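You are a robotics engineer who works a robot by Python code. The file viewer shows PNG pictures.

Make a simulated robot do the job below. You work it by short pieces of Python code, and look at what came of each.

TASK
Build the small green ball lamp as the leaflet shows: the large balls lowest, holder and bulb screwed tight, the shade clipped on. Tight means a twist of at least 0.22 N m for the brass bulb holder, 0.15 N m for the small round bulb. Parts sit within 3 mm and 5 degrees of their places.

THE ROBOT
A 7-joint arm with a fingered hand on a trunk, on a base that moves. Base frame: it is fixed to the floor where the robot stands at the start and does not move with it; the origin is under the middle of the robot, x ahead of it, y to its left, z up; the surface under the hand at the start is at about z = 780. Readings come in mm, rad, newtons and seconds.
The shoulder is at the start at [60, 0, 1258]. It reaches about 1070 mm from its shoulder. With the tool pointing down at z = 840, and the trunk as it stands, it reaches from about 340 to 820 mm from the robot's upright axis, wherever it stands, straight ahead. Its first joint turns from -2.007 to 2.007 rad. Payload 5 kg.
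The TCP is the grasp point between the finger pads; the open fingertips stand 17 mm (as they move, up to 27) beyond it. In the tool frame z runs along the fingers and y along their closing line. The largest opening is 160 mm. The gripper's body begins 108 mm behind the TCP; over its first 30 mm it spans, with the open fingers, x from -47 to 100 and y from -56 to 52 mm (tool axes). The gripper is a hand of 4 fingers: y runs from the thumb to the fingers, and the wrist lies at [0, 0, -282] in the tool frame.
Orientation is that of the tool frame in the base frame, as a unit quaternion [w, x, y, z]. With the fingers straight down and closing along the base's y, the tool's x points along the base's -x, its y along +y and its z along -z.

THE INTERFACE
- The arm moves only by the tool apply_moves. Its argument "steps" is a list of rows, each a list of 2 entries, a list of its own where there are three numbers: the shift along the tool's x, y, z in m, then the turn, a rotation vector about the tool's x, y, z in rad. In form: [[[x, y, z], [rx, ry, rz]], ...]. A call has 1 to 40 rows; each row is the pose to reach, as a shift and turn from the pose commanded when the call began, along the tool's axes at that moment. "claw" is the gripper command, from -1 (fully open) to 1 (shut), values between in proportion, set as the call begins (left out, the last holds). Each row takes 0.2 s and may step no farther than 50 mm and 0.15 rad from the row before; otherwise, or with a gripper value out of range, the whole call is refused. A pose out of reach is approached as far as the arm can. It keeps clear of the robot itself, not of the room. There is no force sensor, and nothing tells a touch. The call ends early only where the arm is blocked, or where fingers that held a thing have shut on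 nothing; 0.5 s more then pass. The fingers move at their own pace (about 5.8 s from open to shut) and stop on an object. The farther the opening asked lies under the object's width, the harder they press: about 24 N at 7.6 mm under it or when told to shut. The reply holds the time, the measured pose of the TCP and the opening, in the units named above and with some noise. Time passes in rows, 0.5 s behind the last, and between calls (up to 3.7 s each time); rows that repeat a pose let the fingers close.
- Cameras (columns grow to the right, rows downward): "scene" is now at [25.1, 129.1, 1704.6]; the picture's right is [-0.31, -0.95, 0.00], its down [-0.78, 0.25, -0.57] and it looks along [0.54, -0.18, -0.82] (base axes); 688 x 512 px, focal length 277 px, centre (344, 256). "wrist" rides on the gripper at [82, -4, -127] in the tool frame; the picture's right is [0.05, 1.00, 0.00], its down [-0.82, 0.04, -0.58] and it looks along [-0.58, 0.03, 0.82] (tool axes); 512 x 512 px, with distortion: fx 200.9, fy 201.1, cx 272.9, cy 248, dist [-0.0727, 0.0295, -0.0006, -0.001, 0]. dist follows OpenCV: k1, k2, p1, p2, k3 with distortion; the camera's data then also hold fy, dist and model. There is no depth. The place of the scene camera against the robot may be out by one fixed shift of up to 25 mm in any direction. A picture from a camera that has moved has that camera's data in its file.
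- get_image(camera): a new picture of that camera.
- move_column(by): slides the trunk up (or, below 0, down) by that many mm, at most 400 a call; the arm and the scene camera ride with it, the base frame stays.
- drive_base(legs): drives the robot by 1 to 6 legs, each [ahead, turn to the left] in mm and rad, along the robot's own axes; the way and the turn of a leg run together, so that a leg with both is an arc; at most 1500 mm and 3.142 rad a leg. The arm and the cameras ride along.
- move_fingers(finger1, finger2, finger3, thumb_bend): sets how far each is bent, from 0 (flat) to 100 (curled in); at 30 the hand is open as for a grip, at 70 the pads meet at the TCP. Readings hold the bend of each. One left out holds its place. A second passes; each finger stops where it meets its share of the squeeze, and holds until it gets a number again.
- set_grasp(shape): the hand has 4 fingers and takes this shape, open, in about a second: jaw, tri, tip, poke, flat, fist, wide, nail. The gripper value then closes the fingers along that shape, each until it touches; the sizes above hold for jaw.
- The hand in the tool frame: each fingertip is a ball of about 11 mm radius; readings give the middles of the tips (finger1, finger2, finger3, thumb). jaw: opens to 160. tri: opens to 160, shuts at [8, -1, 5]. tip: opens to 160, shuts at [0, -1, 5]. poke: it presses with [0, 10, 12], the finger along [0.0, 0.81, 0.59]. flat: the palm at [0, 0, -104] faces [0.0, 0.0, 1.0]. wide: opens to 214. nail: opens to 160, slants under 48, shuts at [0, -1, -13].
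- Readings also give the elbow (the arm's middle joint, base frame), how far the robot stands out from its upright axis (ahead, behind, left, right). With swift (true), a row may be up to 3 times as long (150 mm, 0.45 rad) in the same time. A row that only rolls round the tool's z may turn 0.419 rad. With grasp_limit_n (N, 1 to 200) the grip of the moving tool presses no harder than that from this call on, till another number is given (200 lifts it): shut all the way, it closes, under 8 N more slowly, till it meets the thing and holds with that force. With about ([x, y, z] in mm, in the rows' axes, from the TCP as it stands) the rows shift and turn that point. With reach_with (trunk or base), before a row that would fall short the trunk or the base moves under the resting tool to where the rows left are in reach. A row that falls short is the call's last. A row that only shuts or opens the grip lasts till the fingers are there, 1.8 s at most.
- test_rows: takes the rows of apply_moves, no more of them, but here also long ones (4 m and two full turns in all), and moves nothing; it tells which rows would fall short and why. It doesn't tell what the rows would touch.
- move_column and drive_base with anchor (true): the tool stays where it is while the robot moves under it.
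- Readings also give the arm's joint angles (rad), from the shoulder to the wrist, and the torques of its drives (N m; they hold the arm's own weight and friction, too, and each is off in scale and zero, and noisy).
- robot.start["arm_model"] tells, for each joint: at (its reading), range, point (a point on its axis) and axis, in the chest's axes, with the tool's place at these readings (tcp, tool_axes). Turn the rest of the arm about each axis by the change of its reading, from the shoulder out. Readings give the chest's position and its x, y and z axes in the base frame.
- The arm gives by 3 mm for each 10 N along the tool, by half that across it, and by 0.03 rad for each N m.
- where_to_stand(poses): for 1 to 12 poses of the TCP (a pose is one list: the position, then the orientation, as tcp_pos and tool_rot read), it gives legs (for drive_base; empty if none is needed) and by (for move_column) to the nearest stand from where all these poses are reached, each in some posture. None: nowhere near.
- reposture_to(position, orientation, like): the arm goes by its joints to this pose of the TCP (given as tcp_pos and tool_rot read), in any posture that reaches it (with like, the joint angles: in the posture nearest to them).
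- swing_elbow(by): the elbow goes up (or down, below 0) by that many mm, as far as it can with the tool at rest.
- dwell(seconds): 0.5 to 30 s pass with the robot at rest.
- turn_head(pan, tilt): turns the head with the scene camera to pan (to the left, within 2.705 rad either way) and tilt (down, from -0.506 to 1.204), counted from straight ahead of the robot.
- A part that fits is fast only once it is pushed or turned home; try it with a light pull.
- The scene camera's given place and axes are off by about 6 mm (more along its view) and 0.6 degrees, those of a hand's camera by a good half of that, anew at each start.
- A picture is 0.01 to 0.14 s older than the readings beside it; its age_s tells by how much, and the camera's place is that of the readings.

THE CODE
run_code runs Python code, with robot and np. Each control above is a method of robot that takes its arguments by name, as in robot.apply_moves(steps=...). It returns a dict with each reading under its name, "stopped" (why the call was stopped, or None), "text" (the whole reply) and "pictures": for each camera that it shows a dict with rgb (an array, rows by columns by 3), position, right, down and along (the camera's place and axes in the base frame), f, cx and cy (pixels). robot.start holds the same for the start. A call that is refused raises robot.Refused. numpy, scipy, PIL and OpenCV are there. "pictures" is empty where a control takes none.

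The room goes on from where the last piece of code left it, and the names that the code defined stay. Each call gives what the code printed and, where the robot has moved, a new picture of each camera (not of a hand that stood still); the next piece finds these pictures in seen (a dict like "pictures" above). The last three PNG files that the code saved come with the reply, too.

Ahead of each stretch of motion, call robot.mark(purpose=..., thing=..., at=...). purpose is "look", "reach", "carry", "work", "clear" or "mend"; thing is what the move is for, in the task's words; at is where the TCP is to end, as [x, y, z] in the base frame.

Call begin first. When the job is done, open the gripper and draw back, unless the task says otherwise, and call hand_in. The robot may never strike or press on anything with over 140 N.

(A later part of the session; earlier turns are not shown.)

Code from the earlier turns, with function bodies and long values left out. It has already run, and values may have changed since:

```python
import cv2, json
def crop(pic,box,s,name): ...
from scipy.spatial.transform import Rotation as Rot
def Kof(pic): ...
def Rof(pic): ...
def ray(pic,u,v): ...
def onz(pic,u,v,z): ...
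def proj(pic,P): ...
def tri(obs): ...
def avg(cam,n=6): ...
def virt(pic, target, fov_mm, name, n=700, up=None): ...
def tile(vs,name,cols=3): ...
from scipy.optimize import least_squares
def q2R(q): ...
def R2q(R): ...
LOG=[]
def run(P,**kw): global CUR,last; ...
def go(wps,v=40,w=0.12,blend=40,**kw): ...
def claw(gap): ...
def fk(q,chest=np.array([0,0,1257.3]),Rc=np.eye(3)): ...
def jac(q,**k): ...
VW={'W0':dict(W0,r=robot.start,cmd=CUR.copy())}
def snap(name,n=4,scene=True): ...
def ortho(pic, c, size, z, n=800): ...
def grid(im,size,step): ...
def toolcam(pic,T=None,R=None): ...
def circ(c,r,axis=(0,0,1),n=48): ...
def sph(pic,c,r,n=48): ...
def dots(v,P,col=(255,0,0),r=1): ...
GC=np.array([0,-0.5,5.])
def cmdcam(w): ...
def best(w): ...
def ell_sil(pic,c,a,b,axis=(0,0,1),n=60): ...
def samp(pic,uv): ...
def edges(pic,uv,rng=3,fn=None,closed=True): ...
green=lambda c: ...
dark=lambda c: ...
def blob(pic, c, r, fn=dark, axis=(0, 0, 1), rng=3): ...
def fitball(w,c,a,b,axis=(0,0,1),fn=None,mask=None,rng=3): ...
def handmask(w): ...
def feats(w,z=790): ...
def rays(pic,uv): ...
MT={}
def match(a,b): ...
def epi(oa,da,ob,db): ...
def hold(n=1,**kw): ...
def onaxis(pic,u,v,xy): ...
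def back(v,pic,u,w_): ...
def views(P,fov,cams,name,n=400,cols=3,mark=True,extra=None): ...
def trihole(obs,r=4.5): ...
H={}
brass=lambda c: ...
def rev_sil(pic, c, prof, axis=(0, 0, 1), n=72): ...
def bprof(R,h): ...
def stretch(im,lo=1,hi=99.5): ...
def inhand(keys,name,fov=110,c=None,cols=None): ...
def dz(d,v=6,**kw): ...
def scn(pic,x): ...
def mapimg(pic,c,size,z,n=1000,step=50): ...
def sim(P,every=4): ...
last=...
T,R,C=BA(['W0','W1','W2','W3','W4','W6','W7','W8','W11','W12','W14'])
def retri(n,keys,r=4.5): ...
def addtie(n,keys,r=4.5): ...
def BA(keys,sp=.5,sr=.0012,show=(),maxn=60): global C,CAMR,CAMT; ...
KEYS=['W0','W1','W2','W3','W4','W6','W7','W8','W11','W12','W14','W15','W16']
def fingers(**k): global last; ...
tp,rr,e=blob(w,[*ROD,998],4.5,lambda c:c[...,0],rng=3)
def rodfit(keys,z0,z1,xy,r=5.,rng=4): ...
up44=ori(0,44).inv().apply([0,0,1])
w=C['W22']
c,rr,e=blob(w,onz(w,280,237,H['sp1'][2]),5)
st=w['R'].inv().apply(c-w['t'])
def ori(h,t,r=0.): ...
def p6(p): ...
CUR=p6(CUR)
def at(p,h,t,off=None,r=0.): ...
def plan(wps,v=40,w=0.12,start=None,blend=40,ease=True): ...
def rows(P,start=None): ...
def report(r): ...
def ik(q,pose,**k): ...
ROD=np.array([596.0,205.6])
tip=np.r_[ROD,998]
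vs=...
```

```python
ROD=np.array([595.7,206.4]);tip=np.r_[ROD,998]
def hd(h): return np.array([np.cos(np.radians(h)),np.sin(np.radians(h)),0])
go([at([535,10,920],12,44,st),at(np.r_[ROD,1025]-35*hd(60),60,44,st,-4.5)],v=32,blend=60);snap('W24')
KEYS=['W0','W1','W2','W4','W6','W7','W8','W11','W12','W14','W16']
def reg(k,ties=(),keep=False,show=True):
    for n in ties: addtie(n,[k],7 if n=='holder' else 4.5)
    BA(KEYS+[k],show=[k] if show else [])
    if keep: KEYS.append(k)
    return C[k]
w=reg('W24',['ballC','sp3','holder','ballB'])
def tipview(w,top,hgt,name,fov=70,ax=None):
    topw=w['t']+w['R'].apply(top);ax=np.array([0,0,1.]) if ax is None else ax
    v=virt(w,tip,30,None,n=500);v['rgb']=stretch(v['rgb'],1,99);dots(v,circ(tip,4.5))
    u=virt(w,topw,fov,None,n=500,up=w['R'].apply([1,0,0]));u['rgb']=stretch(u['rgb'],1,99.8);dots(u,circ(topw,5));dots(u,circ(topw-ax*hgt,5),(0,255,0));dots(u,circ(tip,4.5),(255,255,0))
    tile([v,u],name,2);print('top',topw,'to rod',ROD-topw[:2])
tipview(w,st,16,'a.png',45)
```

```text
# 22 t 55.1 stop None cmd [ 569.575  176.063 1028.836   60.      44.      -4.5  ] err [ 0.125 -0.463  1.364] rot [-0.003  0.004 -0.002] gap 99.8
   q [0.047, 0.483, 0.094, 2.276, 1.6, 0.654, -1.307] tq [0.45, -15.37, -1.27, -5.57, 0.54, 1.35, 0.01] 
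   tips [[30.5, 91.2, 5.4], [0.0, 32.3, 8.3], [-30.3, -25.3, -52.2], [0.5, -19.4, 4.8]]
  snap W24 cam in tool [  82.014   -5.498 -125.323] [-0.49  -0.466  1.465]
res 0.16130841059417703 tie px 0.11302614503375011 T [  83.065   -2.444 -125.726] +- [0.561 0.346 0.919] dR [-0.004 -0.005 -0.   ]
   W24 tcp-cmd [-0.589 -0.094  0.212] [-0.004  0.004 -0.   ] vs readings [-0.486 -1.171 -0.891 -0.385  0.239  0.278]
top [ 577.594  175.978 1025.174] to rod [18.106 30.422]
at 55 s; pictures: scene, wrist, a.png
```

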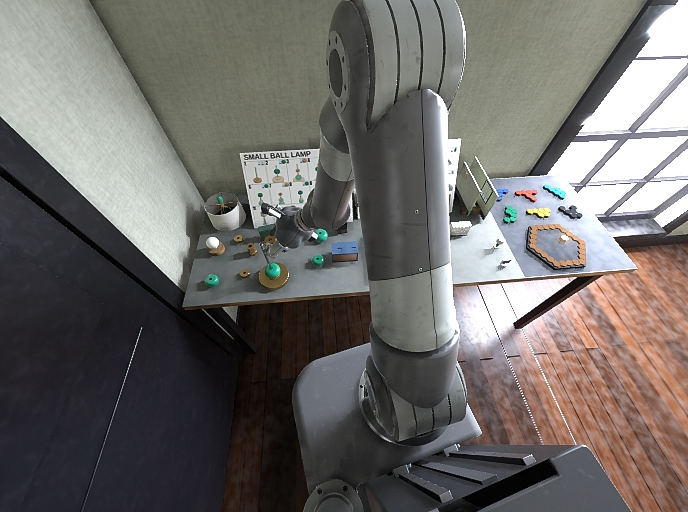

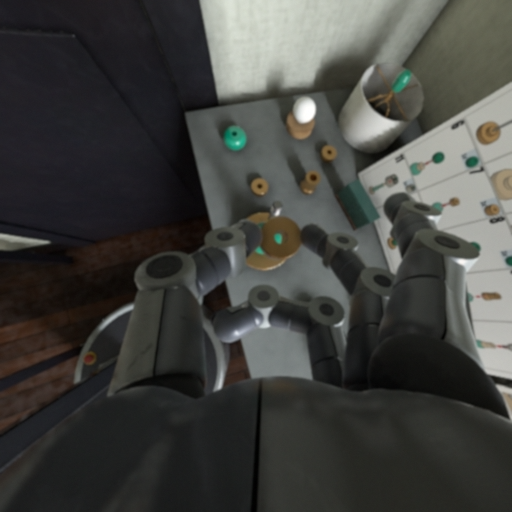

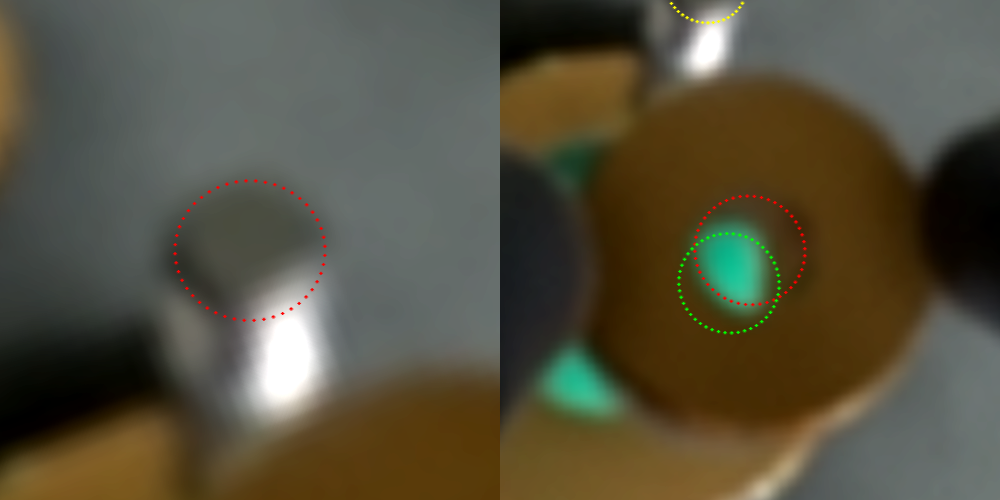

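```python
def lensfit(w,topw,hgt,fn,rh=5.,R=16.8,name='a.png'):
    c,rr,e=blob(w,topw,R,brass);print('outer',c-topw,rr,e)
    v=virt(w,topw,20,None,n=400,up=w['R'].apply([1,0,0]));f=fn(v['rgb'].astype(float))
    from scipy.ndimage import gaussian_filter
    yy,xx=np.mgrid[:400:4,:400:4]+.5;fs=f[::4,::4]
    def model(x):
        m=1
        for cc in(topw+np.r_[x[:2],0],topw+np.r_[x[2:4],-hgt]):
            uv=proj(v,circ(cc,rh));u0=uv.mean(0);r0=np.linalg.norm(uv-u0,axis=1).mean()
            m=m*np.clip((r0-np.hypot(xx-u0[0],yy-u0[1]))/4+.5,0,1)
        return gaussian_filter(m,abs(x[4]))
    def res(x):
        A=np.c_[model(x).ravel(),np.ones(fs.size)];k=np.linalg.lstsq(A,fs.ravel(),rcond=None)[0];return A@k-fs.ravel()
    s=least_squares(res,[.1,.1,.1,.1,4],diff_step=1e-2,x_scale=1);x=s.x;print('top',x[:2],'bottom',x[2:4],'blur',x[4])
    v['rgb']=(255*(stretch(v['rgb'],0,99.5)/255.)**.6).astype(np.uint8)
    dots(v,circ(topw+np.r_[x[:2],0],rh));dots(v,circ(topw+np.r_[x[2:4],-hgt],rh),(0,0,255));tile([v],name,1)
    return topw+np.r_[x[:2],0],topw+np.r_[x[2:4],-hgt]
w=C['W24'];topw=w['t']+w['R'].apply(st)
a,b=lensfit(w,topw,16,lambda c:c[...,1]);ax=(a-b)/np.linalg.norm(a-b);print(ax,'fwd',np.degrees(ax@hd(60)),'left',np.degrees(ax@hd(150)))
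for k in('W21','W22','W23'):
    w2=best(VW[k]);a2,b2=lensfit(w2,w2['t']+w2['R'].apply(st-([0,7.3,0] if k=='W21' else 0)),16,(lambda c:c[...,2]) if k=='W23' else (lambda c:-np.minimum(c[...,0],22)),name='b.png');ax2=(a2-b2)/16;print(k,np.degrees(ax2[:2]))
inhand(['W23','W24'],'c.png',70,c=st)
```

```text
outer [ 0.095 -0.621  0.   ] 16.510727291753952 0.33515394394448755
top [ 0.119 -0.917] bottom [-0.436  1.511] blur 4.603105130027299
[ 0.034 -0.15   0.988] fwd -6.458929981030701 left -5.9965120146881965
outer [0.022 0.403 0.   ] 16.971842205451793 0.18837372037707856
top [2.124 0.162] bottom [0.461 0.343] blur 2.083865921690956
W21 [ 5.955 -0.646]
outer [-0.568  0.547  0.   ] 16.936503965046693 0.11117439787653574
top [ 1.088 -0.947] bottom [-0.193  1.31 ] blur 2.284307074749274
W22 [ 4.586 -8.082]
outer [-0.352  0.17   0.   ] 16.712209012511906 0.30298048660453436
top [0.019 0.059] bottom [0.199 1.133] blur 4.232750891461948
W23 [-0.645 -3.846]
at 55 s; pictures: a.png, b.png, c.png
```

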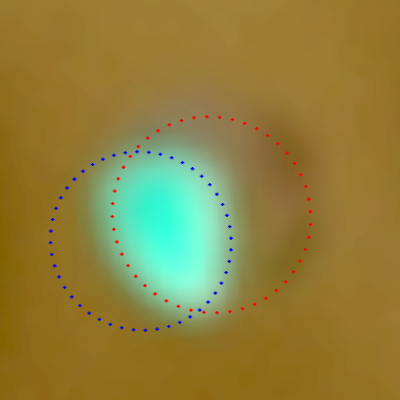

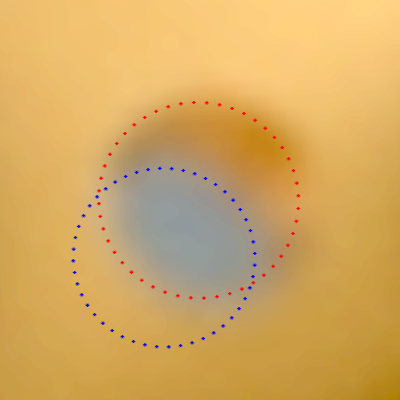

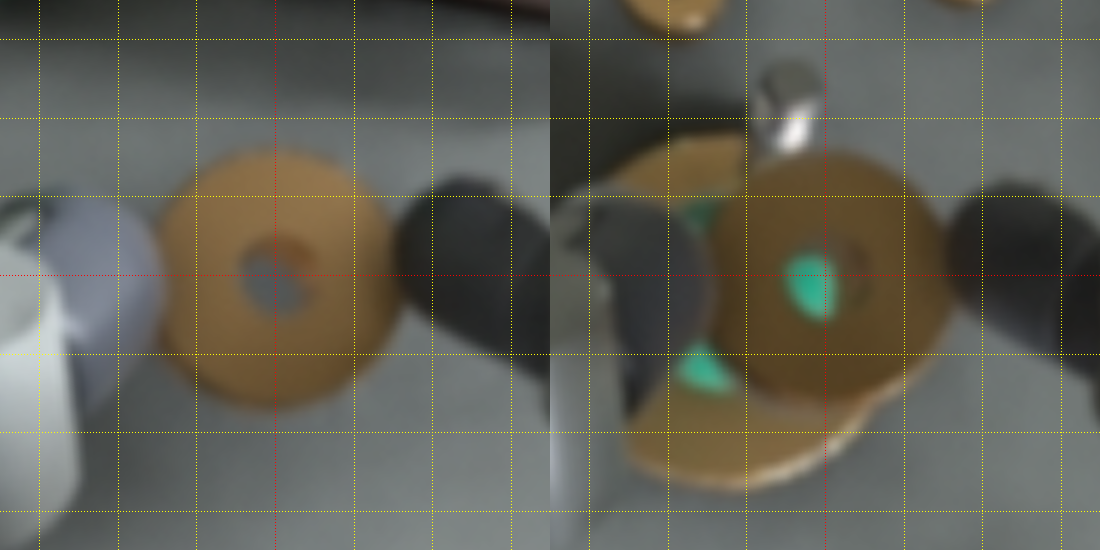

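```python
w=C['W24']
bt=w['R'].inv().apply((b*.85+(a-[0,0,16])*.15)-w['t']);print(bt)
def cerr(w,off): # where a tool point truly is, less where commanded
    return w['t']+w['R'].apply(off)-(w['cmd'][:3]+ori(*w['cmd'][3:]).apply(off))
e=cerr(w,bt);print(e)
ROD=np.array([595.6,206.7]);tip=np.r_[ROD,998]
A=at(np.r_[ROD,1005]-e,60,43,bt,-8);B=A.copy();B[2]-=14
run(np.vstack([plan([A],v=12),plan([B],v=3.5,start=A)]));snap('W25')
inhand(['W24','W25'],'c.png',70,c=st)
```

```text
[-10.328   5.032  18.234]
[-0.675 -0.17   0.171]
# 23 t 57.6 stop None cmd [ 587.062  206.552 1010.309   60.      43.      -8.   ] err [-0.062  0.448  1.191] rot [0.    0.    0.002] gap 99.8
   q [-0.031, 0.546, 0.113, 2.238, 1.843, 0.579, -1.473] tq [0.47, -16.01, -1.07, -6.43, 0.58, 1.26, -0.11] 
   tips [[30.5, 91.2, 5.4], [0.0, 32.3, 8.3], [-30.3, -25.3, -52.2], [0.5, -19.4, 4.8]]
  snap W25 cam in tool [  83.178   -4.288 -126.907] [-0.491 -0.467  1.468]
at 58 s; pictures: scene, wrist, c.png
```

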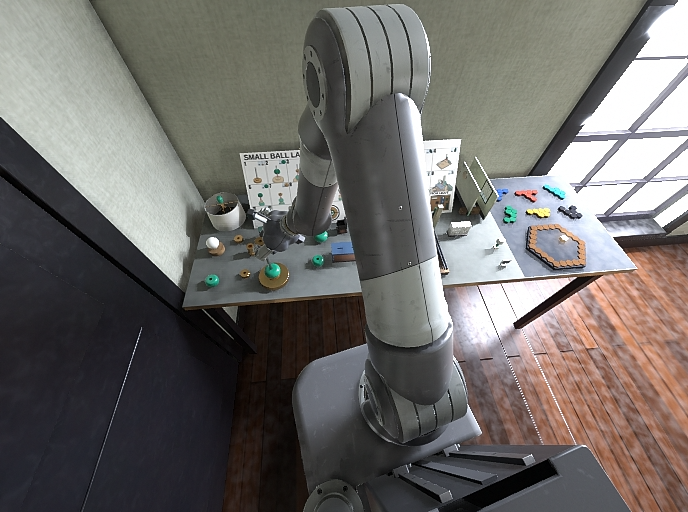

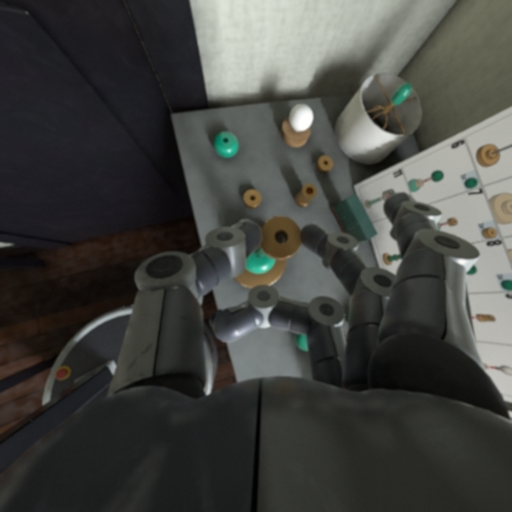

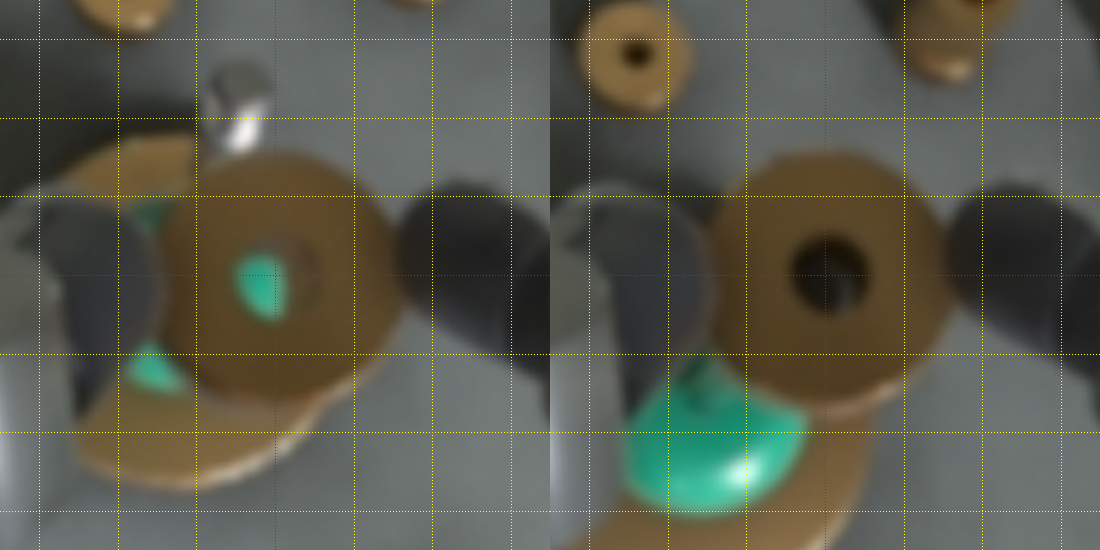

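```python
st2=C['W24']['R'].inv().apply(a-C['W24']['t'])
A=at(np.r_[ROD,985]-e,60,44,st2*.7+(bt+16*ori(60,44,-8).inv().apply([0,0,1]))*.3,-8);print(A-CUR)
go([A],v=5);snap('W26');inhand(['W25','W26'],'c.png',70,c=st)
```

```text
[  0.145   0.829 -22.123   0.      1.      0.   ]
# 24 t 59.3 stop None cmd [587.207 207.381 988.186  60.     44.     -8.   ] err [0.393 0.619 1.214] rot [-0.001 -0.003  0.001] gap 99.8
   q [-0.047, 0.609, 0.089, 2.234, 1.922, 0.642, -1.604] tq [-0.66, -17.22, -0.95, -6.45, 0.52, 1.46, -0.06] 
   tips [[30.5, 91.2, 5.4], [0.0, 32.3, 8.3], [-30.3, -25.3, -52.2], [0.5, -19.4, 4.8]]
  snap W26 cam in tool [  81.457   -5.027 -127.863] [-0.491 -0.467  1.467]
at 59 s; pictures: scene, wrist, c.png
```

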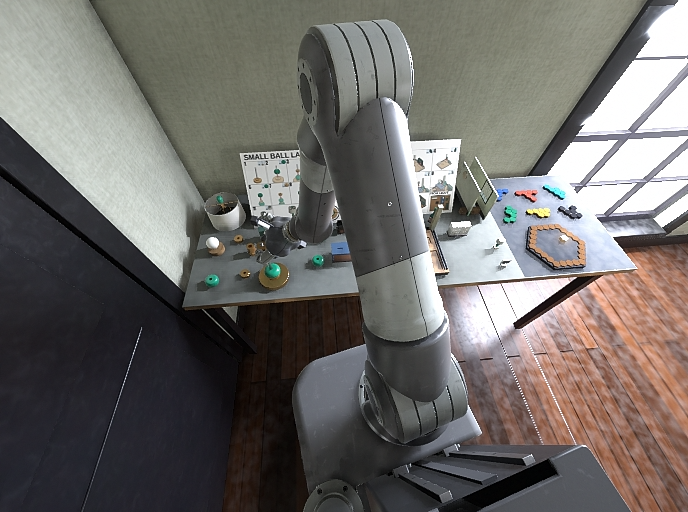

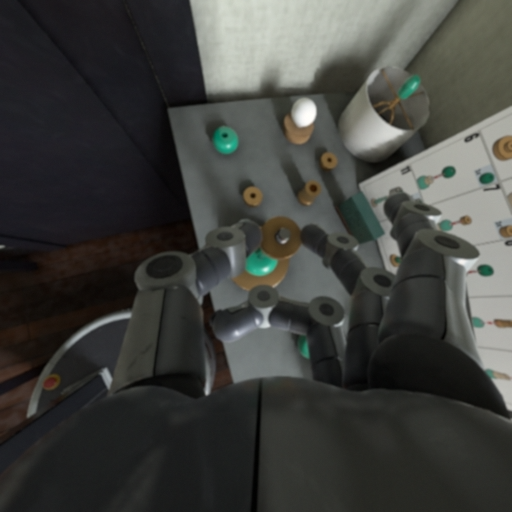

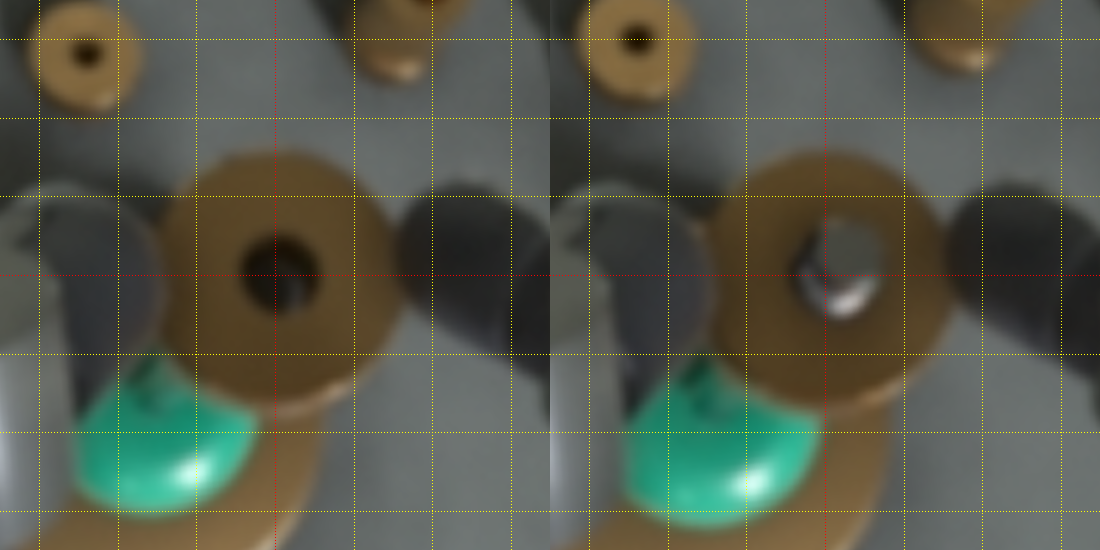

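```python
dz(-120,v=18);snap('W27',scene=False)
robot.mark(purpose='clear',thing='first brass spacer',at=[565,150,920])
fingers(finger2=50,thumb_bend=60);snap('W28')
inhand(['W27','W28'],'c.png',110,c=st)
```

```text
# 25 t 61.5 stop None cmd [587.207 207.381 868.186  60.     44.     -8.   ] err [-0.907 -0.381 -0.286] rot [-0.001 -0.003  0.001] gap 99.7
   q [-0.106, 0.932, 0.024, 2.124, 2.093, 0.822, -1.918] tq [-2.16, -18.97, -0.38, -3.98, 0.1, 1.33, 0.0] 
   tips [[30.5, 91.2, 5.4], [0.0, 32.3, 8.3], [-30.3, -25.3, -52.2], [0.5, -19.4, 4.8]]
  snap W27 cam in tool [  82.924   -4.965 -126.149] [-0.492 -0.466  1.469]
t 62.8 None [[30.5, 91.2, 5.4], [-0.1, 45.3, 8.0], [-30.3, -25.3, -52.2], [0.0, -32.6, 4.0]] [30.0, 52.0, 100.0, 60.0]
  snap W28 cam in tool [  82.897   -4.797 -126.165] [-0.491 -0.466  1.467]
at 63 s; pictures: scene, wrist, c.png
```

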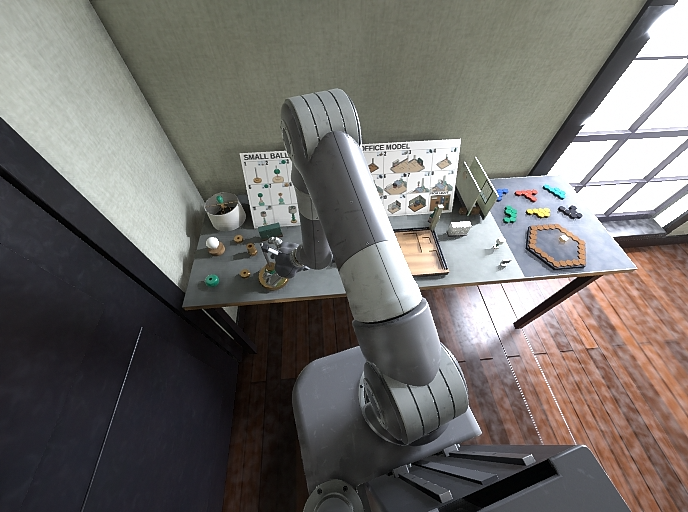

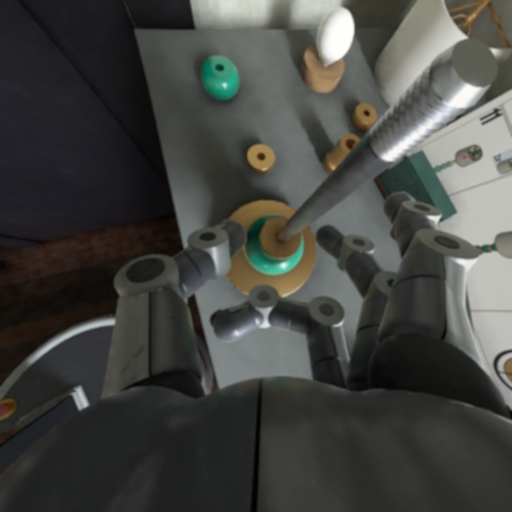

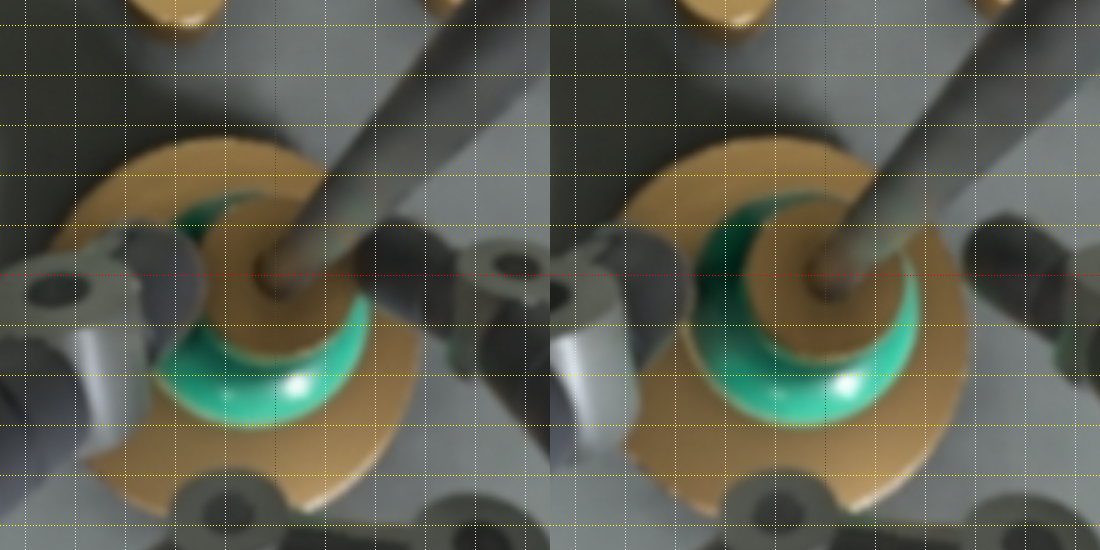

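```python
addtie('sp2',['W24']);w=reg('W28',['ballC','sp3','sp2'],keep=True);KEYS.append('W24');BA(KEYS)
print({k:v for k,v in H.items()})
w=C['W28'];print('tip by axis',onaxis(w,473,64,ROD),'thread start',onaxis(w,385,138,ROD))
pts=[]
for (a_,b_),(da,db) in MT.items():
    if a_ in KEYS and b_ in KEYS and len(da)>5:
        A=da@Rof(C[a_]).T;B=db@Rof(C[b_]).T;e=epi(C[a_]['position'],A,C[b_]['position'],B)
        for i in range(len(A)):
            if abs(e[i])<.3 and np.degrees(np.arccos(A[i]@B[i]))>8:
                s=np.linalg.lstsq(np.c_[A[i],-B[i]],C[b_]['position']-C[a_]['position'],rcond=None)[0];pts.append(C[a_]['position']+s[0]*A[i])
pts=np.array(pts);UW=np.c_[pts@hd(-12.16),pts@hd(77.84),pts[:,2]]
m=(UW[:,0]>790)&(UW[:,1]>10)&(UW[:,1]<410)&(UW[:,2]>800);s=least_squares(lambda x:x[0]+x[1]*(UW[m,2]-780)-UW[m,0],[800,.3],loss='cauchy');print('leaflet u',s.x,m.sum())
m=(UW[:,1]>660);print('wall w',np.percentile(UW[m,1],[10,50,90]),m.sum())
v=virt(w,tip-[0,0,12],45,None,n=700);dots(v,circ(tip,4.5));dots(v,np.array([[*ROD,z] for z in range(960,1000,2)]),(255,255,0));tile([v],'a.png',1)
print('chair top',tri([(C['W14'],378,52),(C['W16'],412,0)]),'desk',tri([(C['W14'],299,134),(C['W16'],308,100),(C['W0'],363.5,230.5)]))
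print('chair base',onz(C['W16'],342,88,780),onz(C['W16'],375,93,780))
```

```text
res 0.16564390109704097 tie px 0.06420382008364472 T [  83.284   -2.448 -126.114] +- [0.556 0.342 0.909] dR [-0.004 -0.004  0.   ]
   W28 tcp-cmd [-0.855  0.437  0.224] [-0.001 -0.004 -0.   ] vs readings [-0.083  1.02   0.437  0.416 -0.367  0.464]
res 0.16626505621988563 tie px 0.10950761418407384 T [  83.215   -2.475 -125.917] +- [0.552 0.341 0.901] dR [-0.004 -0.004  0.   ]
{'ballC': array([643.133, 430.196, 806.393]), 'sp3': array([815.159, 318.065, 795.197]), 'holder': array([735.252, 271.614, 825.023]), 'ballA': array([726.768,  -6.348, 812.393]), 'sp1': array([534.701,  -5.585, 796.488]), 'ballB': array([612.01 ,  34.344, 806.718]), 'sp2': array([640.7  , 311.001, 794.794]), 'ballD': array([ 400.578, -574.822,  811.392])}
tip by axis [595.398 207.455 996.133] thread start [595.115 208.367 979.721]
leaflet u [782.251   0.587] 28
wall w [687.838 691.088 692.878] 5
chair top (array([ 779.259, -134.231,  824.042]), [2.17, 2.17]) desk (array([597.847, -27.329, 874.745]), [14.23, 8.05, 21.92])
chair base [726.389 -83.51  780.   ] [ 723.026 -123.264  780.   ]
at 63 s; pictures: a.png
```

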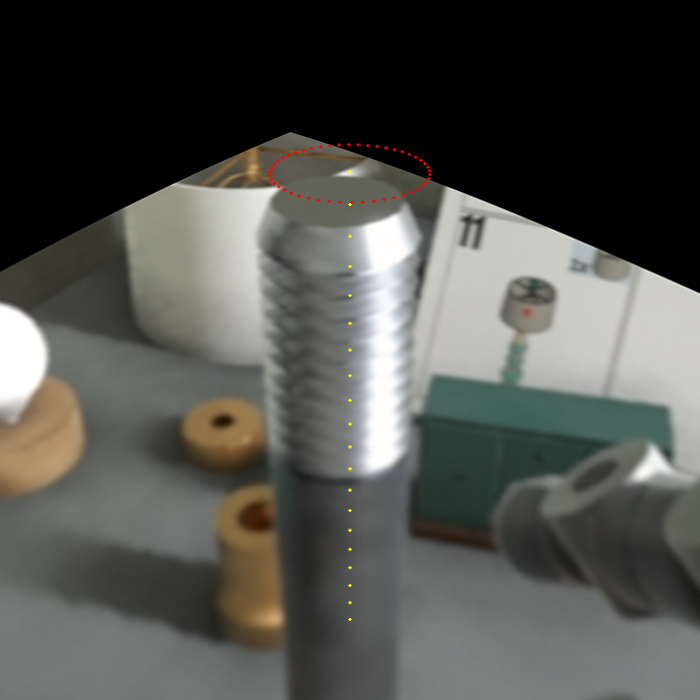

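```python
ROD=np.array([595.5,207.0]);tip=np.r_[ROD,996.5]
b=CUR.copy();b[:3]+=-75*hd(60)+[0,0,60];b[5]=0
P1=plan([b],v=30)
P2=plan([at([640,40,930],90,25),at([722,-4,880],150,-8)],start=b,w=.14)
P3=plan([at([726.5,-6.3,797],150,-8)],start=P2[-1])
sim(np.vstack([P1,P2,P3]))
t=robot.test_rows(steps=rows(np.vstack([P1,P2,P3])))['text'];print(t)
if t.startswith('every'):
    run(P1)
    robot.mark(purpose='reach',thing='second large green ball',at=[726,-6,802])
    last=robot.set_grasp(shape='tip');print(last['t'],last['bend'])
    run(P2,claw=claw(76));w=snap('W29');crop(w,(0,0,512,512),2,'a.png')
```

```text
[584.082 201.968 873.186  60.     44.     -7.333] [-0.086  0.914  0.029  2.137  2.059  0.813 -1.888] 0.0
[552.832 147.842 923.186  60.     44.     -0.667] [ 0.098  0.765  0.05   2.231  1.7    0.789 -1.611] 0.0
[590.607  95.336 931.045  73.514  35.441   0.   ] [ 0.1    0.771 -0.029  1.972  1.002  0.791 -1.115] 0.0
[654.098  32.441 924.701 100.969  19.029   0.   ] [-0.047  0.916 -0.201  1.532  0.342  1.057 -1.003] 0.0
[693.213  11.185 902.325 128.975   3.563   0.   ] [-0.157  0.995 -0.246  1.4    0.091  0.969 -1.166] 0.0
[721.647  -3.219 884.951 150.     -8.      0.   ] [-0.18   0.997 -0.227  1.46   0.027  0.683 -1.319] 0.0
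[725.647  -5.263 811.174 150.     -8.      0.   ] [-0.158  1.148 -0.204  1.376  0.061  0.602 -1.298] 0.0
[726.147  -5.519 801.951 150.     -8.      0.   ] [-0.156  1.168 -0.202  1.363  0.065  0.594 -1.296] 0.0
every row is in reach
fingertips at the last pose, as now bent (base frame): [[747.0, 88.0, 793.0], [750.0, 34.0, 795.0], [733.0, -38.0, 858.0], [711.0, -33.0, 799.0]]
# 26 t 64.4 stop None cmd [549.707 142.429 928.186  60.     44.      0.   ] err [-0.407  1.571  0.514] rot [-0.006 -0.001 -0.004] gap 111.9
   q [0.115, 0.749, 0.051, 2.243, 1.672, 0.787, -1.588] tq [-0.2, -16.54, -0.44, -3.93, 0.14, 1.12, -0.02] 
   tips [[30.5, 91.2, 5.4], [0.6, 50.0, 7.9], [-30.3, -25.3, -52.2], [-0.2, -31.6, 4.4]]
65.3 [1.0, 32.0, 4.0, 34.0]
# 27 t 69.0 stop None cmd [721.647  -3.219 884.951 150.     -8.      0.   ] err [-0.747 -0.181  0.249] rot [-0.004 -0.     0.   ] gap 75.8
   q [-0.199, 1.002, -0.255, 1.457, 0.061, 0.691, -1.344] tq [-1.45, -22.86, -4.71, -7.87, 0.11, -0.18, 0.06] 
   tips [[30.0, 124.6, -15.1], [1.0, 48.5, 6.2], [-30.3, 119.0, -10.4], [0.5, -50.8, 3.7]]
  snap W29 cam in tool [  82.909   -2.934 -128.596] [-0.491 -0.464  1.468]
at 69 s; pictures: scene, wrist, a.png
```

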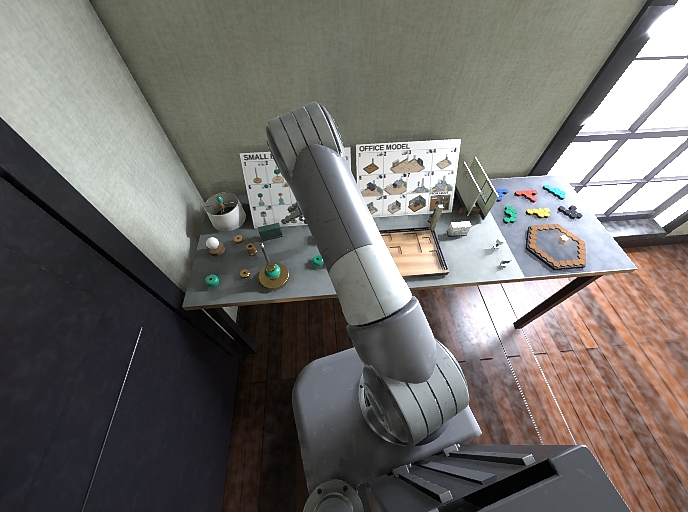

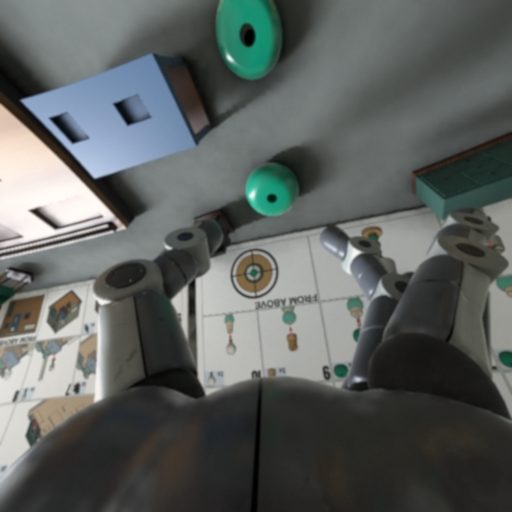

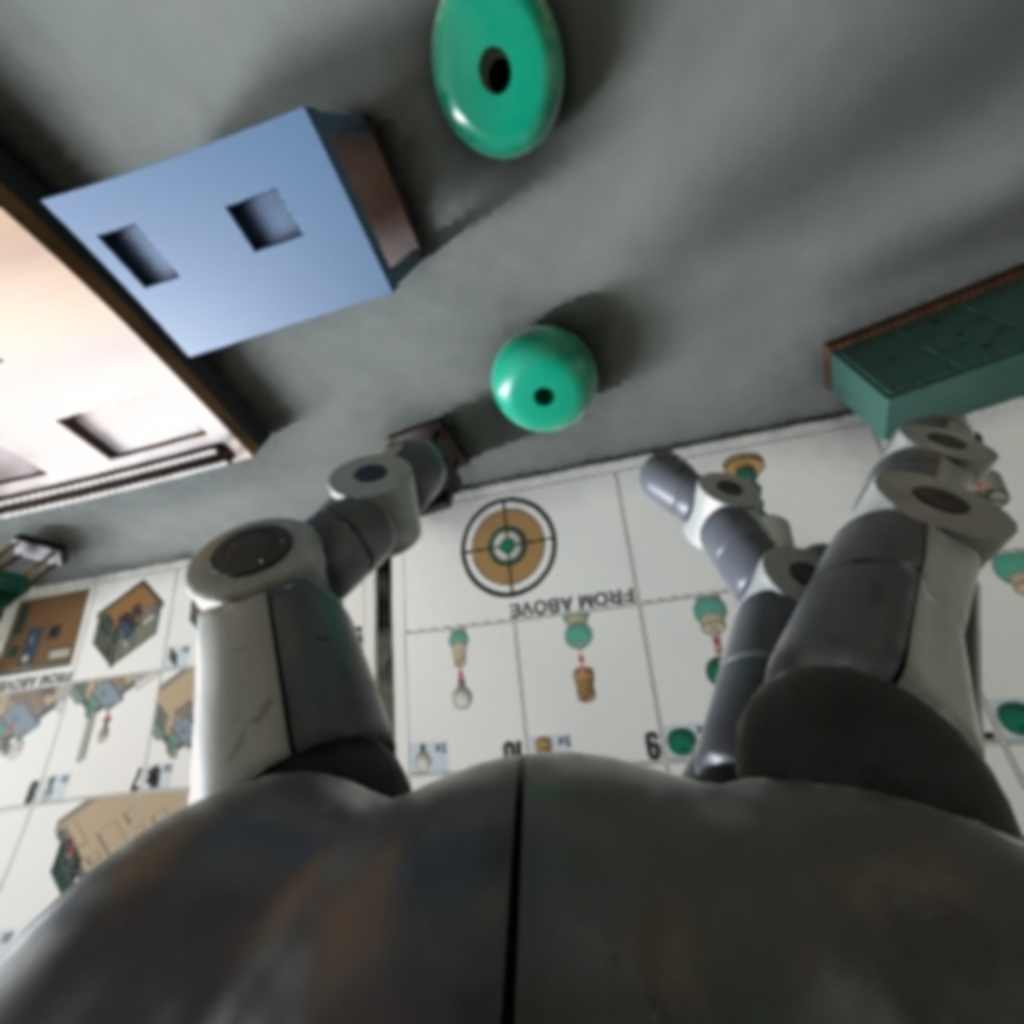

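```python
w=reg('W29',['ballA','ballB'],keep=True);print(H['ballA'],H['ballB'])
o=[]
for k in('W0','W6','W14','W16','W29'):
    c,e=fitball(C[k],H['ballA']-[0,0,16],29,20);o.append((C[k],*proj(C[k],c)[0]));print(k,c)
print('A centre',tri(o))
o=[]
for k in('W7','W8','W14','W16'):
    c,e=fitball(C[k],H['ballB']-[0,0,13],24,17);o.append((C[k],*proj(C[k],c)[0]));print(k,c)
print('B centre',tri(o))
print('cabinet',onz(w,412,172,780),onz(w,413,192,780),'chair',onz(w,220,209.5,782),onz(w,233,229,782),'desk',onz(w,211,128,780))
print('cab top',onaxis(w,446,198,onz(w,413.5,174,782)[:2]),'desk top',onaxis(w,196,146,onz(w,211,128,780)[:2]))
g=at([726.5,-6.3,798],152,-8);Rg=ori(*g[3:])
print(g[:3]+Rg.apply([[30,125,-15],[-30,125,-15],[30,110,-3],[-30,110,-3],[0,-50,4],[0,-80,-45]]))
v=virt(w,[880,-60,900],260,'a.png',n=900)
```

```text
res 0.16868231241653533 tie px 0.10784889510686417 T [  83.      -2.479 -125.744] +- [0.425 0.303 0.76 ] dR [-0.004 -0.004  0.   ]
   W29 tcp-cmd [-0.429  0.172  0.787] [-0.003  0.    -0.   ] vs readings [ 0.369 -0.056  0.152  0.029 -0.138  0.276]
[726.366  -6.43  812.444] [611.957  34.317 806.534]
W0 [732.148  -3.646 790.229]
W6 [720.297  -6.38  807.155]
W14 [719.904  -6.318 802.836]
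W16 [721.067  -6.274 800.798]
W29 [725.578  -5.785 799.205]
A centre (array([727.163,  -6.475, 795.84 ]), [0.31, 0.25, 0.11, 0.15, 0.17])
W7 [612.011  34.346 793.653]
W8 [611.972  34.859 795.053]
W14 [611.893  34.303 792.188]
W16 [610.454  33.859 794.861]
B centre (array([612.069,  34.192, 792.374]), [0.18, 0.28, 0.26, 0.23])
cabinet [782.31  141.493 780.   ] [809.856 141.736 780.   ] chair [725.495 -80.886 782.   ] [759.01  -84.141 782.   ] desk [646.348 -32.658 780.   ]
cab top [783.193 143.613 837.973] desk top [647.839 -32.385 832.969]
[[756.73  119.764 813.63 ]
 [809.192  91.87  821.981]
 [751.163 105.735 801.747]
 [803.624  77.841 810.097]
 [703.138 -49.941 798.99 ]
 [683.033 -73.227 847.513]]
at 69 s; pictures: a.png
```

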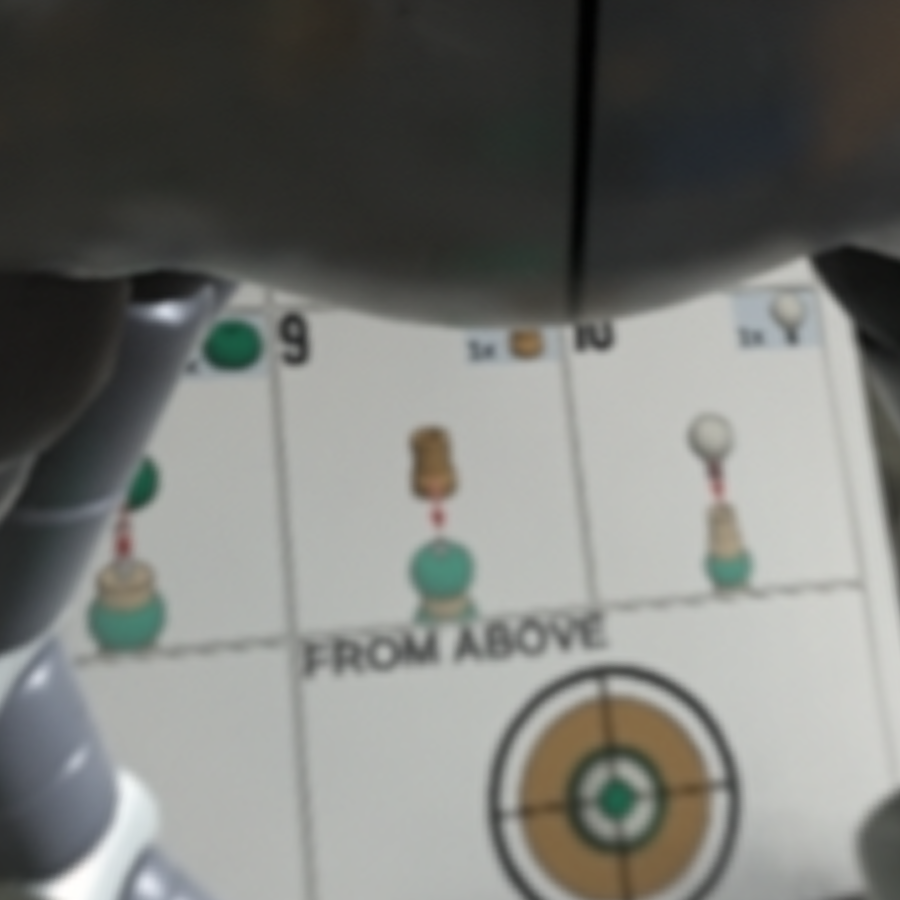

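```python
e=cerr(C['W29'],GC);print(e)
go([at(np.array([726.7,-6.4,797.3])-e,152,-8,[0,0,5])],v=20);snap('W30',scene=False)
hold(1,claw=claw(44),grasp_limit_n=12);snap('W31',scene=False)
inhand(['W30','W31'],'c.png',110)
```

```text
[-0.431  0.156  0.789]
# 28 t 70.9 stop None cmd [726.517  -6.23  801.462 152.     -8.      0.   ] err [-0.117 -0.67   2.238] rot [-0.004  0.002 -0.002] gap 75.8
   q [-0.154, 1.171, -0.204, 1.36, 0.079, 0.593, -1.344] tq [-1.03, -24.56, -3.32, -6.58, 0.15, -0.26, 0.14] 
   tips [[30.0, 124.6, -15.1], [1.0, 48.5, 6.2], [-30.3, 119.0, -10.4], [0.5, -50.8, 3.7]]
  snap W30 cam in tool [  82.227   -4.163 -126.829] [-0.494 -0.464  1.468]
# 29 t 72.2 stop None cmd [726.517  -6.23  801.462 152.     -8.      0.   ] err [-0.417 -0.27   0.238] rot [-0.004  0.002 -0.002] gap 51.3
   q [-0.154, 1.171, -0.204, 1.361, 0.079, 0.592, -1.344] tq [-0.85, -25.15, -2.91, -7.19, 0.15, -0.27, 0.0] 
   tips [[30.1, 110.8, -3.8], [0.0, 35.0, 5.9], [-29.9, 110.0, -3.4], [0.2, -38.0, 4.0]]
  snap W31 cam in tool [  82.883   -4.677 -127.524] [-0.492 -0.465  1.467]
at 72 s; pictures: scene, wrist, c.png
```

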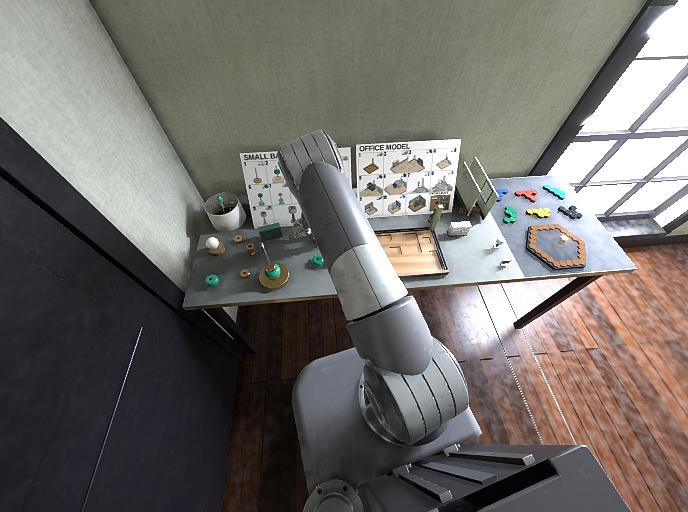

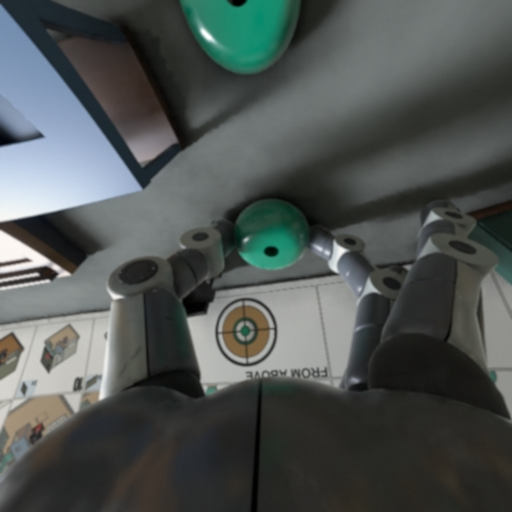

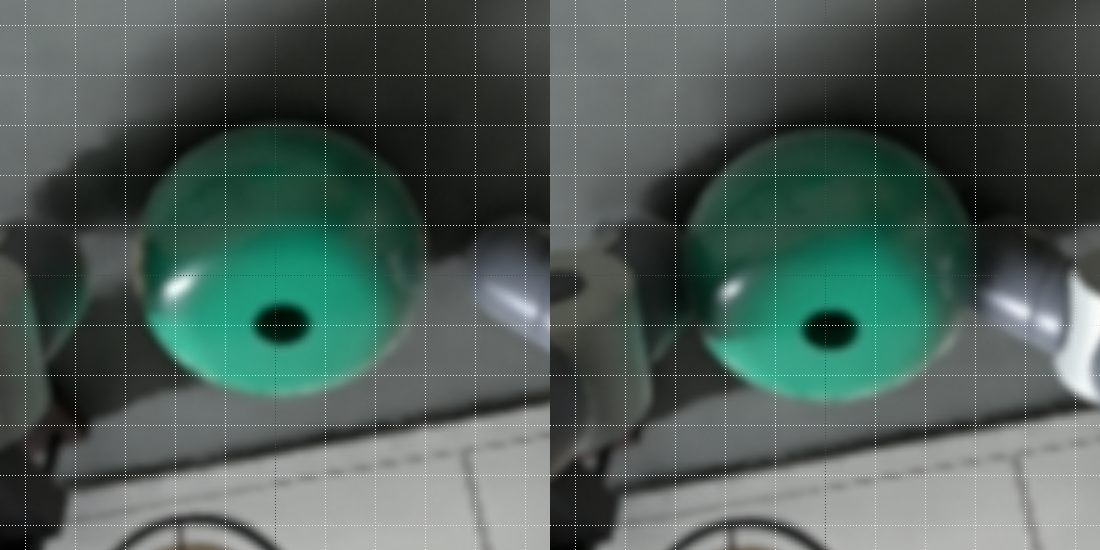

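```python
w=reg('W30',['ballA'])
up=ori(152,-8).inv().apply([0,0,1])
ht=w['R'].inv().apply(H['ballA']-w['t']);print(ht)
for k in('W30','W31'):
    h_=blob(toolcam(VW[k]),ht,5,dark,up);print(k,h_,fitball(toolcam(VW[k]),ht-16.5*up,29,20,up))
ht=h_[0]
robot.mark(purpose='carry',thing='second large green ball',at=[595,207,890])
go([at([720,0,930],152,-8,ht),at(np.r_[ROD,1042]-45*hd(140),152,-8,ht)],v=35,blend=60);snap('W32')
tc=toolcam(VW['W32']);print(blob(tc,ht,5,None,up),fitball(tc,ht-16.5*up,29,20,up))
inhand(['W31','W32'],'c.png',110)
```

```text
res 0.16650507008568666 tie px 0.10523387823998961 T [  83.17    -2.575 -125.857] +- [0.376 0.288 0.719] dR [-0.004 -0.004  0.   ]
   W30 tcp-cmd [-0.411 -0.511  1.242] [-0.001  0.001 -0.002] vs readings [-0.878 -0.239 -0.366  0.392  0.024 -0.355]
[-1.495  0.517 -9.754]
W30 (array([-1.455,  0.526, -9.76 ]), np.float64(5.050112580063204), np.float64(0.004921763082173649)) (array([3.994, 0.643, 1.179]), np.float64(0.3451810661636765))
W31 (array([-2.862,  0.242, -9.562]), np.float64(5.068692384364658), np.float64(0.0500739970738568)) (array([1.801, 0.164, 5.256]), np.float64(0.17491949337698695))
# 30 t 75.0 stop None cmd [ 628.531  178.567 1032.133  152.      -8.       0.   ] err [-0.031 -0.467  0.767] rot [-0.004  0.    -0.002] gap 51.2
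   q [-0.609, 0.639, -0.335, 1.712, -0.082, 0.846, -1.058] tq [-1.13, -20.1, -3.05, -8.68, -0.15, -0.18, 0.07] 
   tips [[30.0, 93.6, 3.7], [0.4, 35.7, 5.4], [-29.9, 96.8, 3.9], [0.2, -38.0, 4.0]]
  snap W32 cam in tool [  84.071   -5.197 -128.292] [-0.493 -0.464  1.467]
(array([-2.955,  0.533, -9.549]), np.float64(5.09620434990755), np.float64(0.08170623380102911)) (array([1.096, 0.733, 4.2  ]), np.float64(0.2534347929614317))
at 75 s; pictures: scene, wrist, c.png
```

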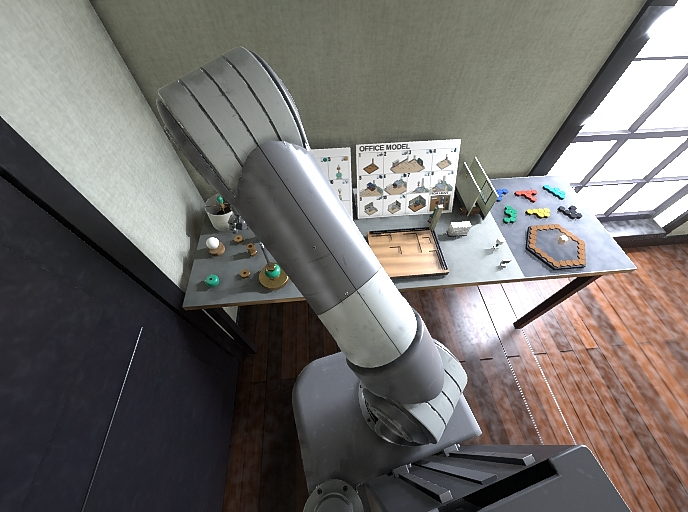

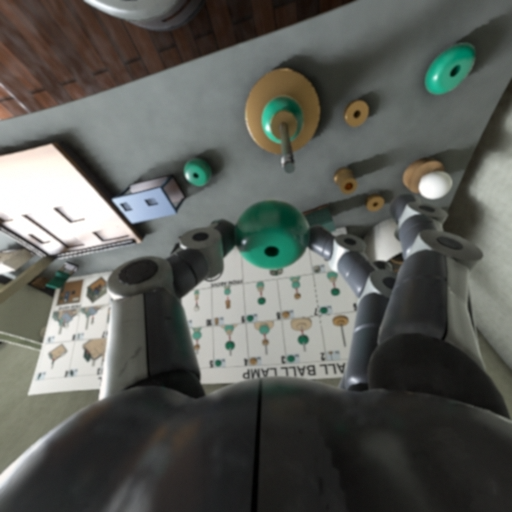

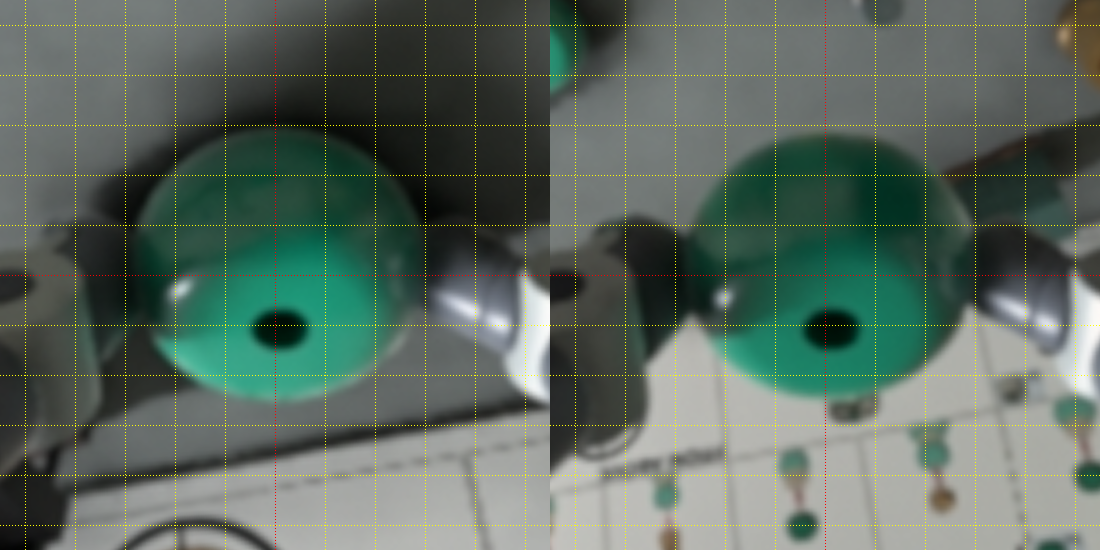

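```python
addtie('ballB',['W32']);addtie('sp2',['W32']);addtie('sp3',['W32']);addtie('ballC',['W32']);addtie('holder',['W32'],7)
BA(KEYS+['W30','W31','W32'],show=['W30','W31','W32']);KEYS.append('W32')
w=C['W31'];c,_,_=blob(w,H['ballA'],5);print('moved on grasp',c-H['ballA']);ht=w['R'].inv().apply(c-w['t']);print(ht)
# background shift between W30 and W31
for box in((215,295,280,365),(20,60,170,190)):
    g=[cv2.cvtColor(VW[k]['rgb'],cv2.COLOR_RGB2GRAY)[box[1]:box[3],box[0]:box[2]].astype(np.float32) for k in('W30','W31')]
    print(cv2.findTransformECC(g[0],g[1],np.eye(2,3,dtype=np.float32),cv2.MOTION_TRANSLATION)[1][:,2])
tipview(C['W32'],ht,33,'a.png')
v=virt(C['W32'],[900,40,920],480,'b.png',n=1100)
```

```text
res 0.16331238974979193 tie px 0.10215120607958997 T [  83.352   -2.678 -126.076] +- [0.334 0.276 0.67 ] dR [-0.004 -0.004  0.001]
   W30 tcp-cmd [-0.287 -0.561  1.303] [-0.001  0.001 -0.002] vs readings [-0.63  -0.339 -0.245  0.421  0.084 -0.297]
   W31 tcp-cmd [-0.848 -0.313  0.044] [-0.002  0.001 -0.002] vs readings [-0.532 -0.18  -0.194  0.253 -0.267 -0.407]
   W32 tcp-cmd [-0.895  0.201  0.925] [-0.002 -0.001 -0.002] vs readings [ 0.046  0.346 -0.604  0.441 -0.551 -0.695]
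moved on grasp [-0.594 -0.07   0.   ]
[ -1.573   0.134 -11.322]
[0.308 1.002]
[0.59  2.711]
top [ 627.67   178.918 1044.487] to rod [-32.17   28.082]
at 75 s; pictures: a.png, b.png
```

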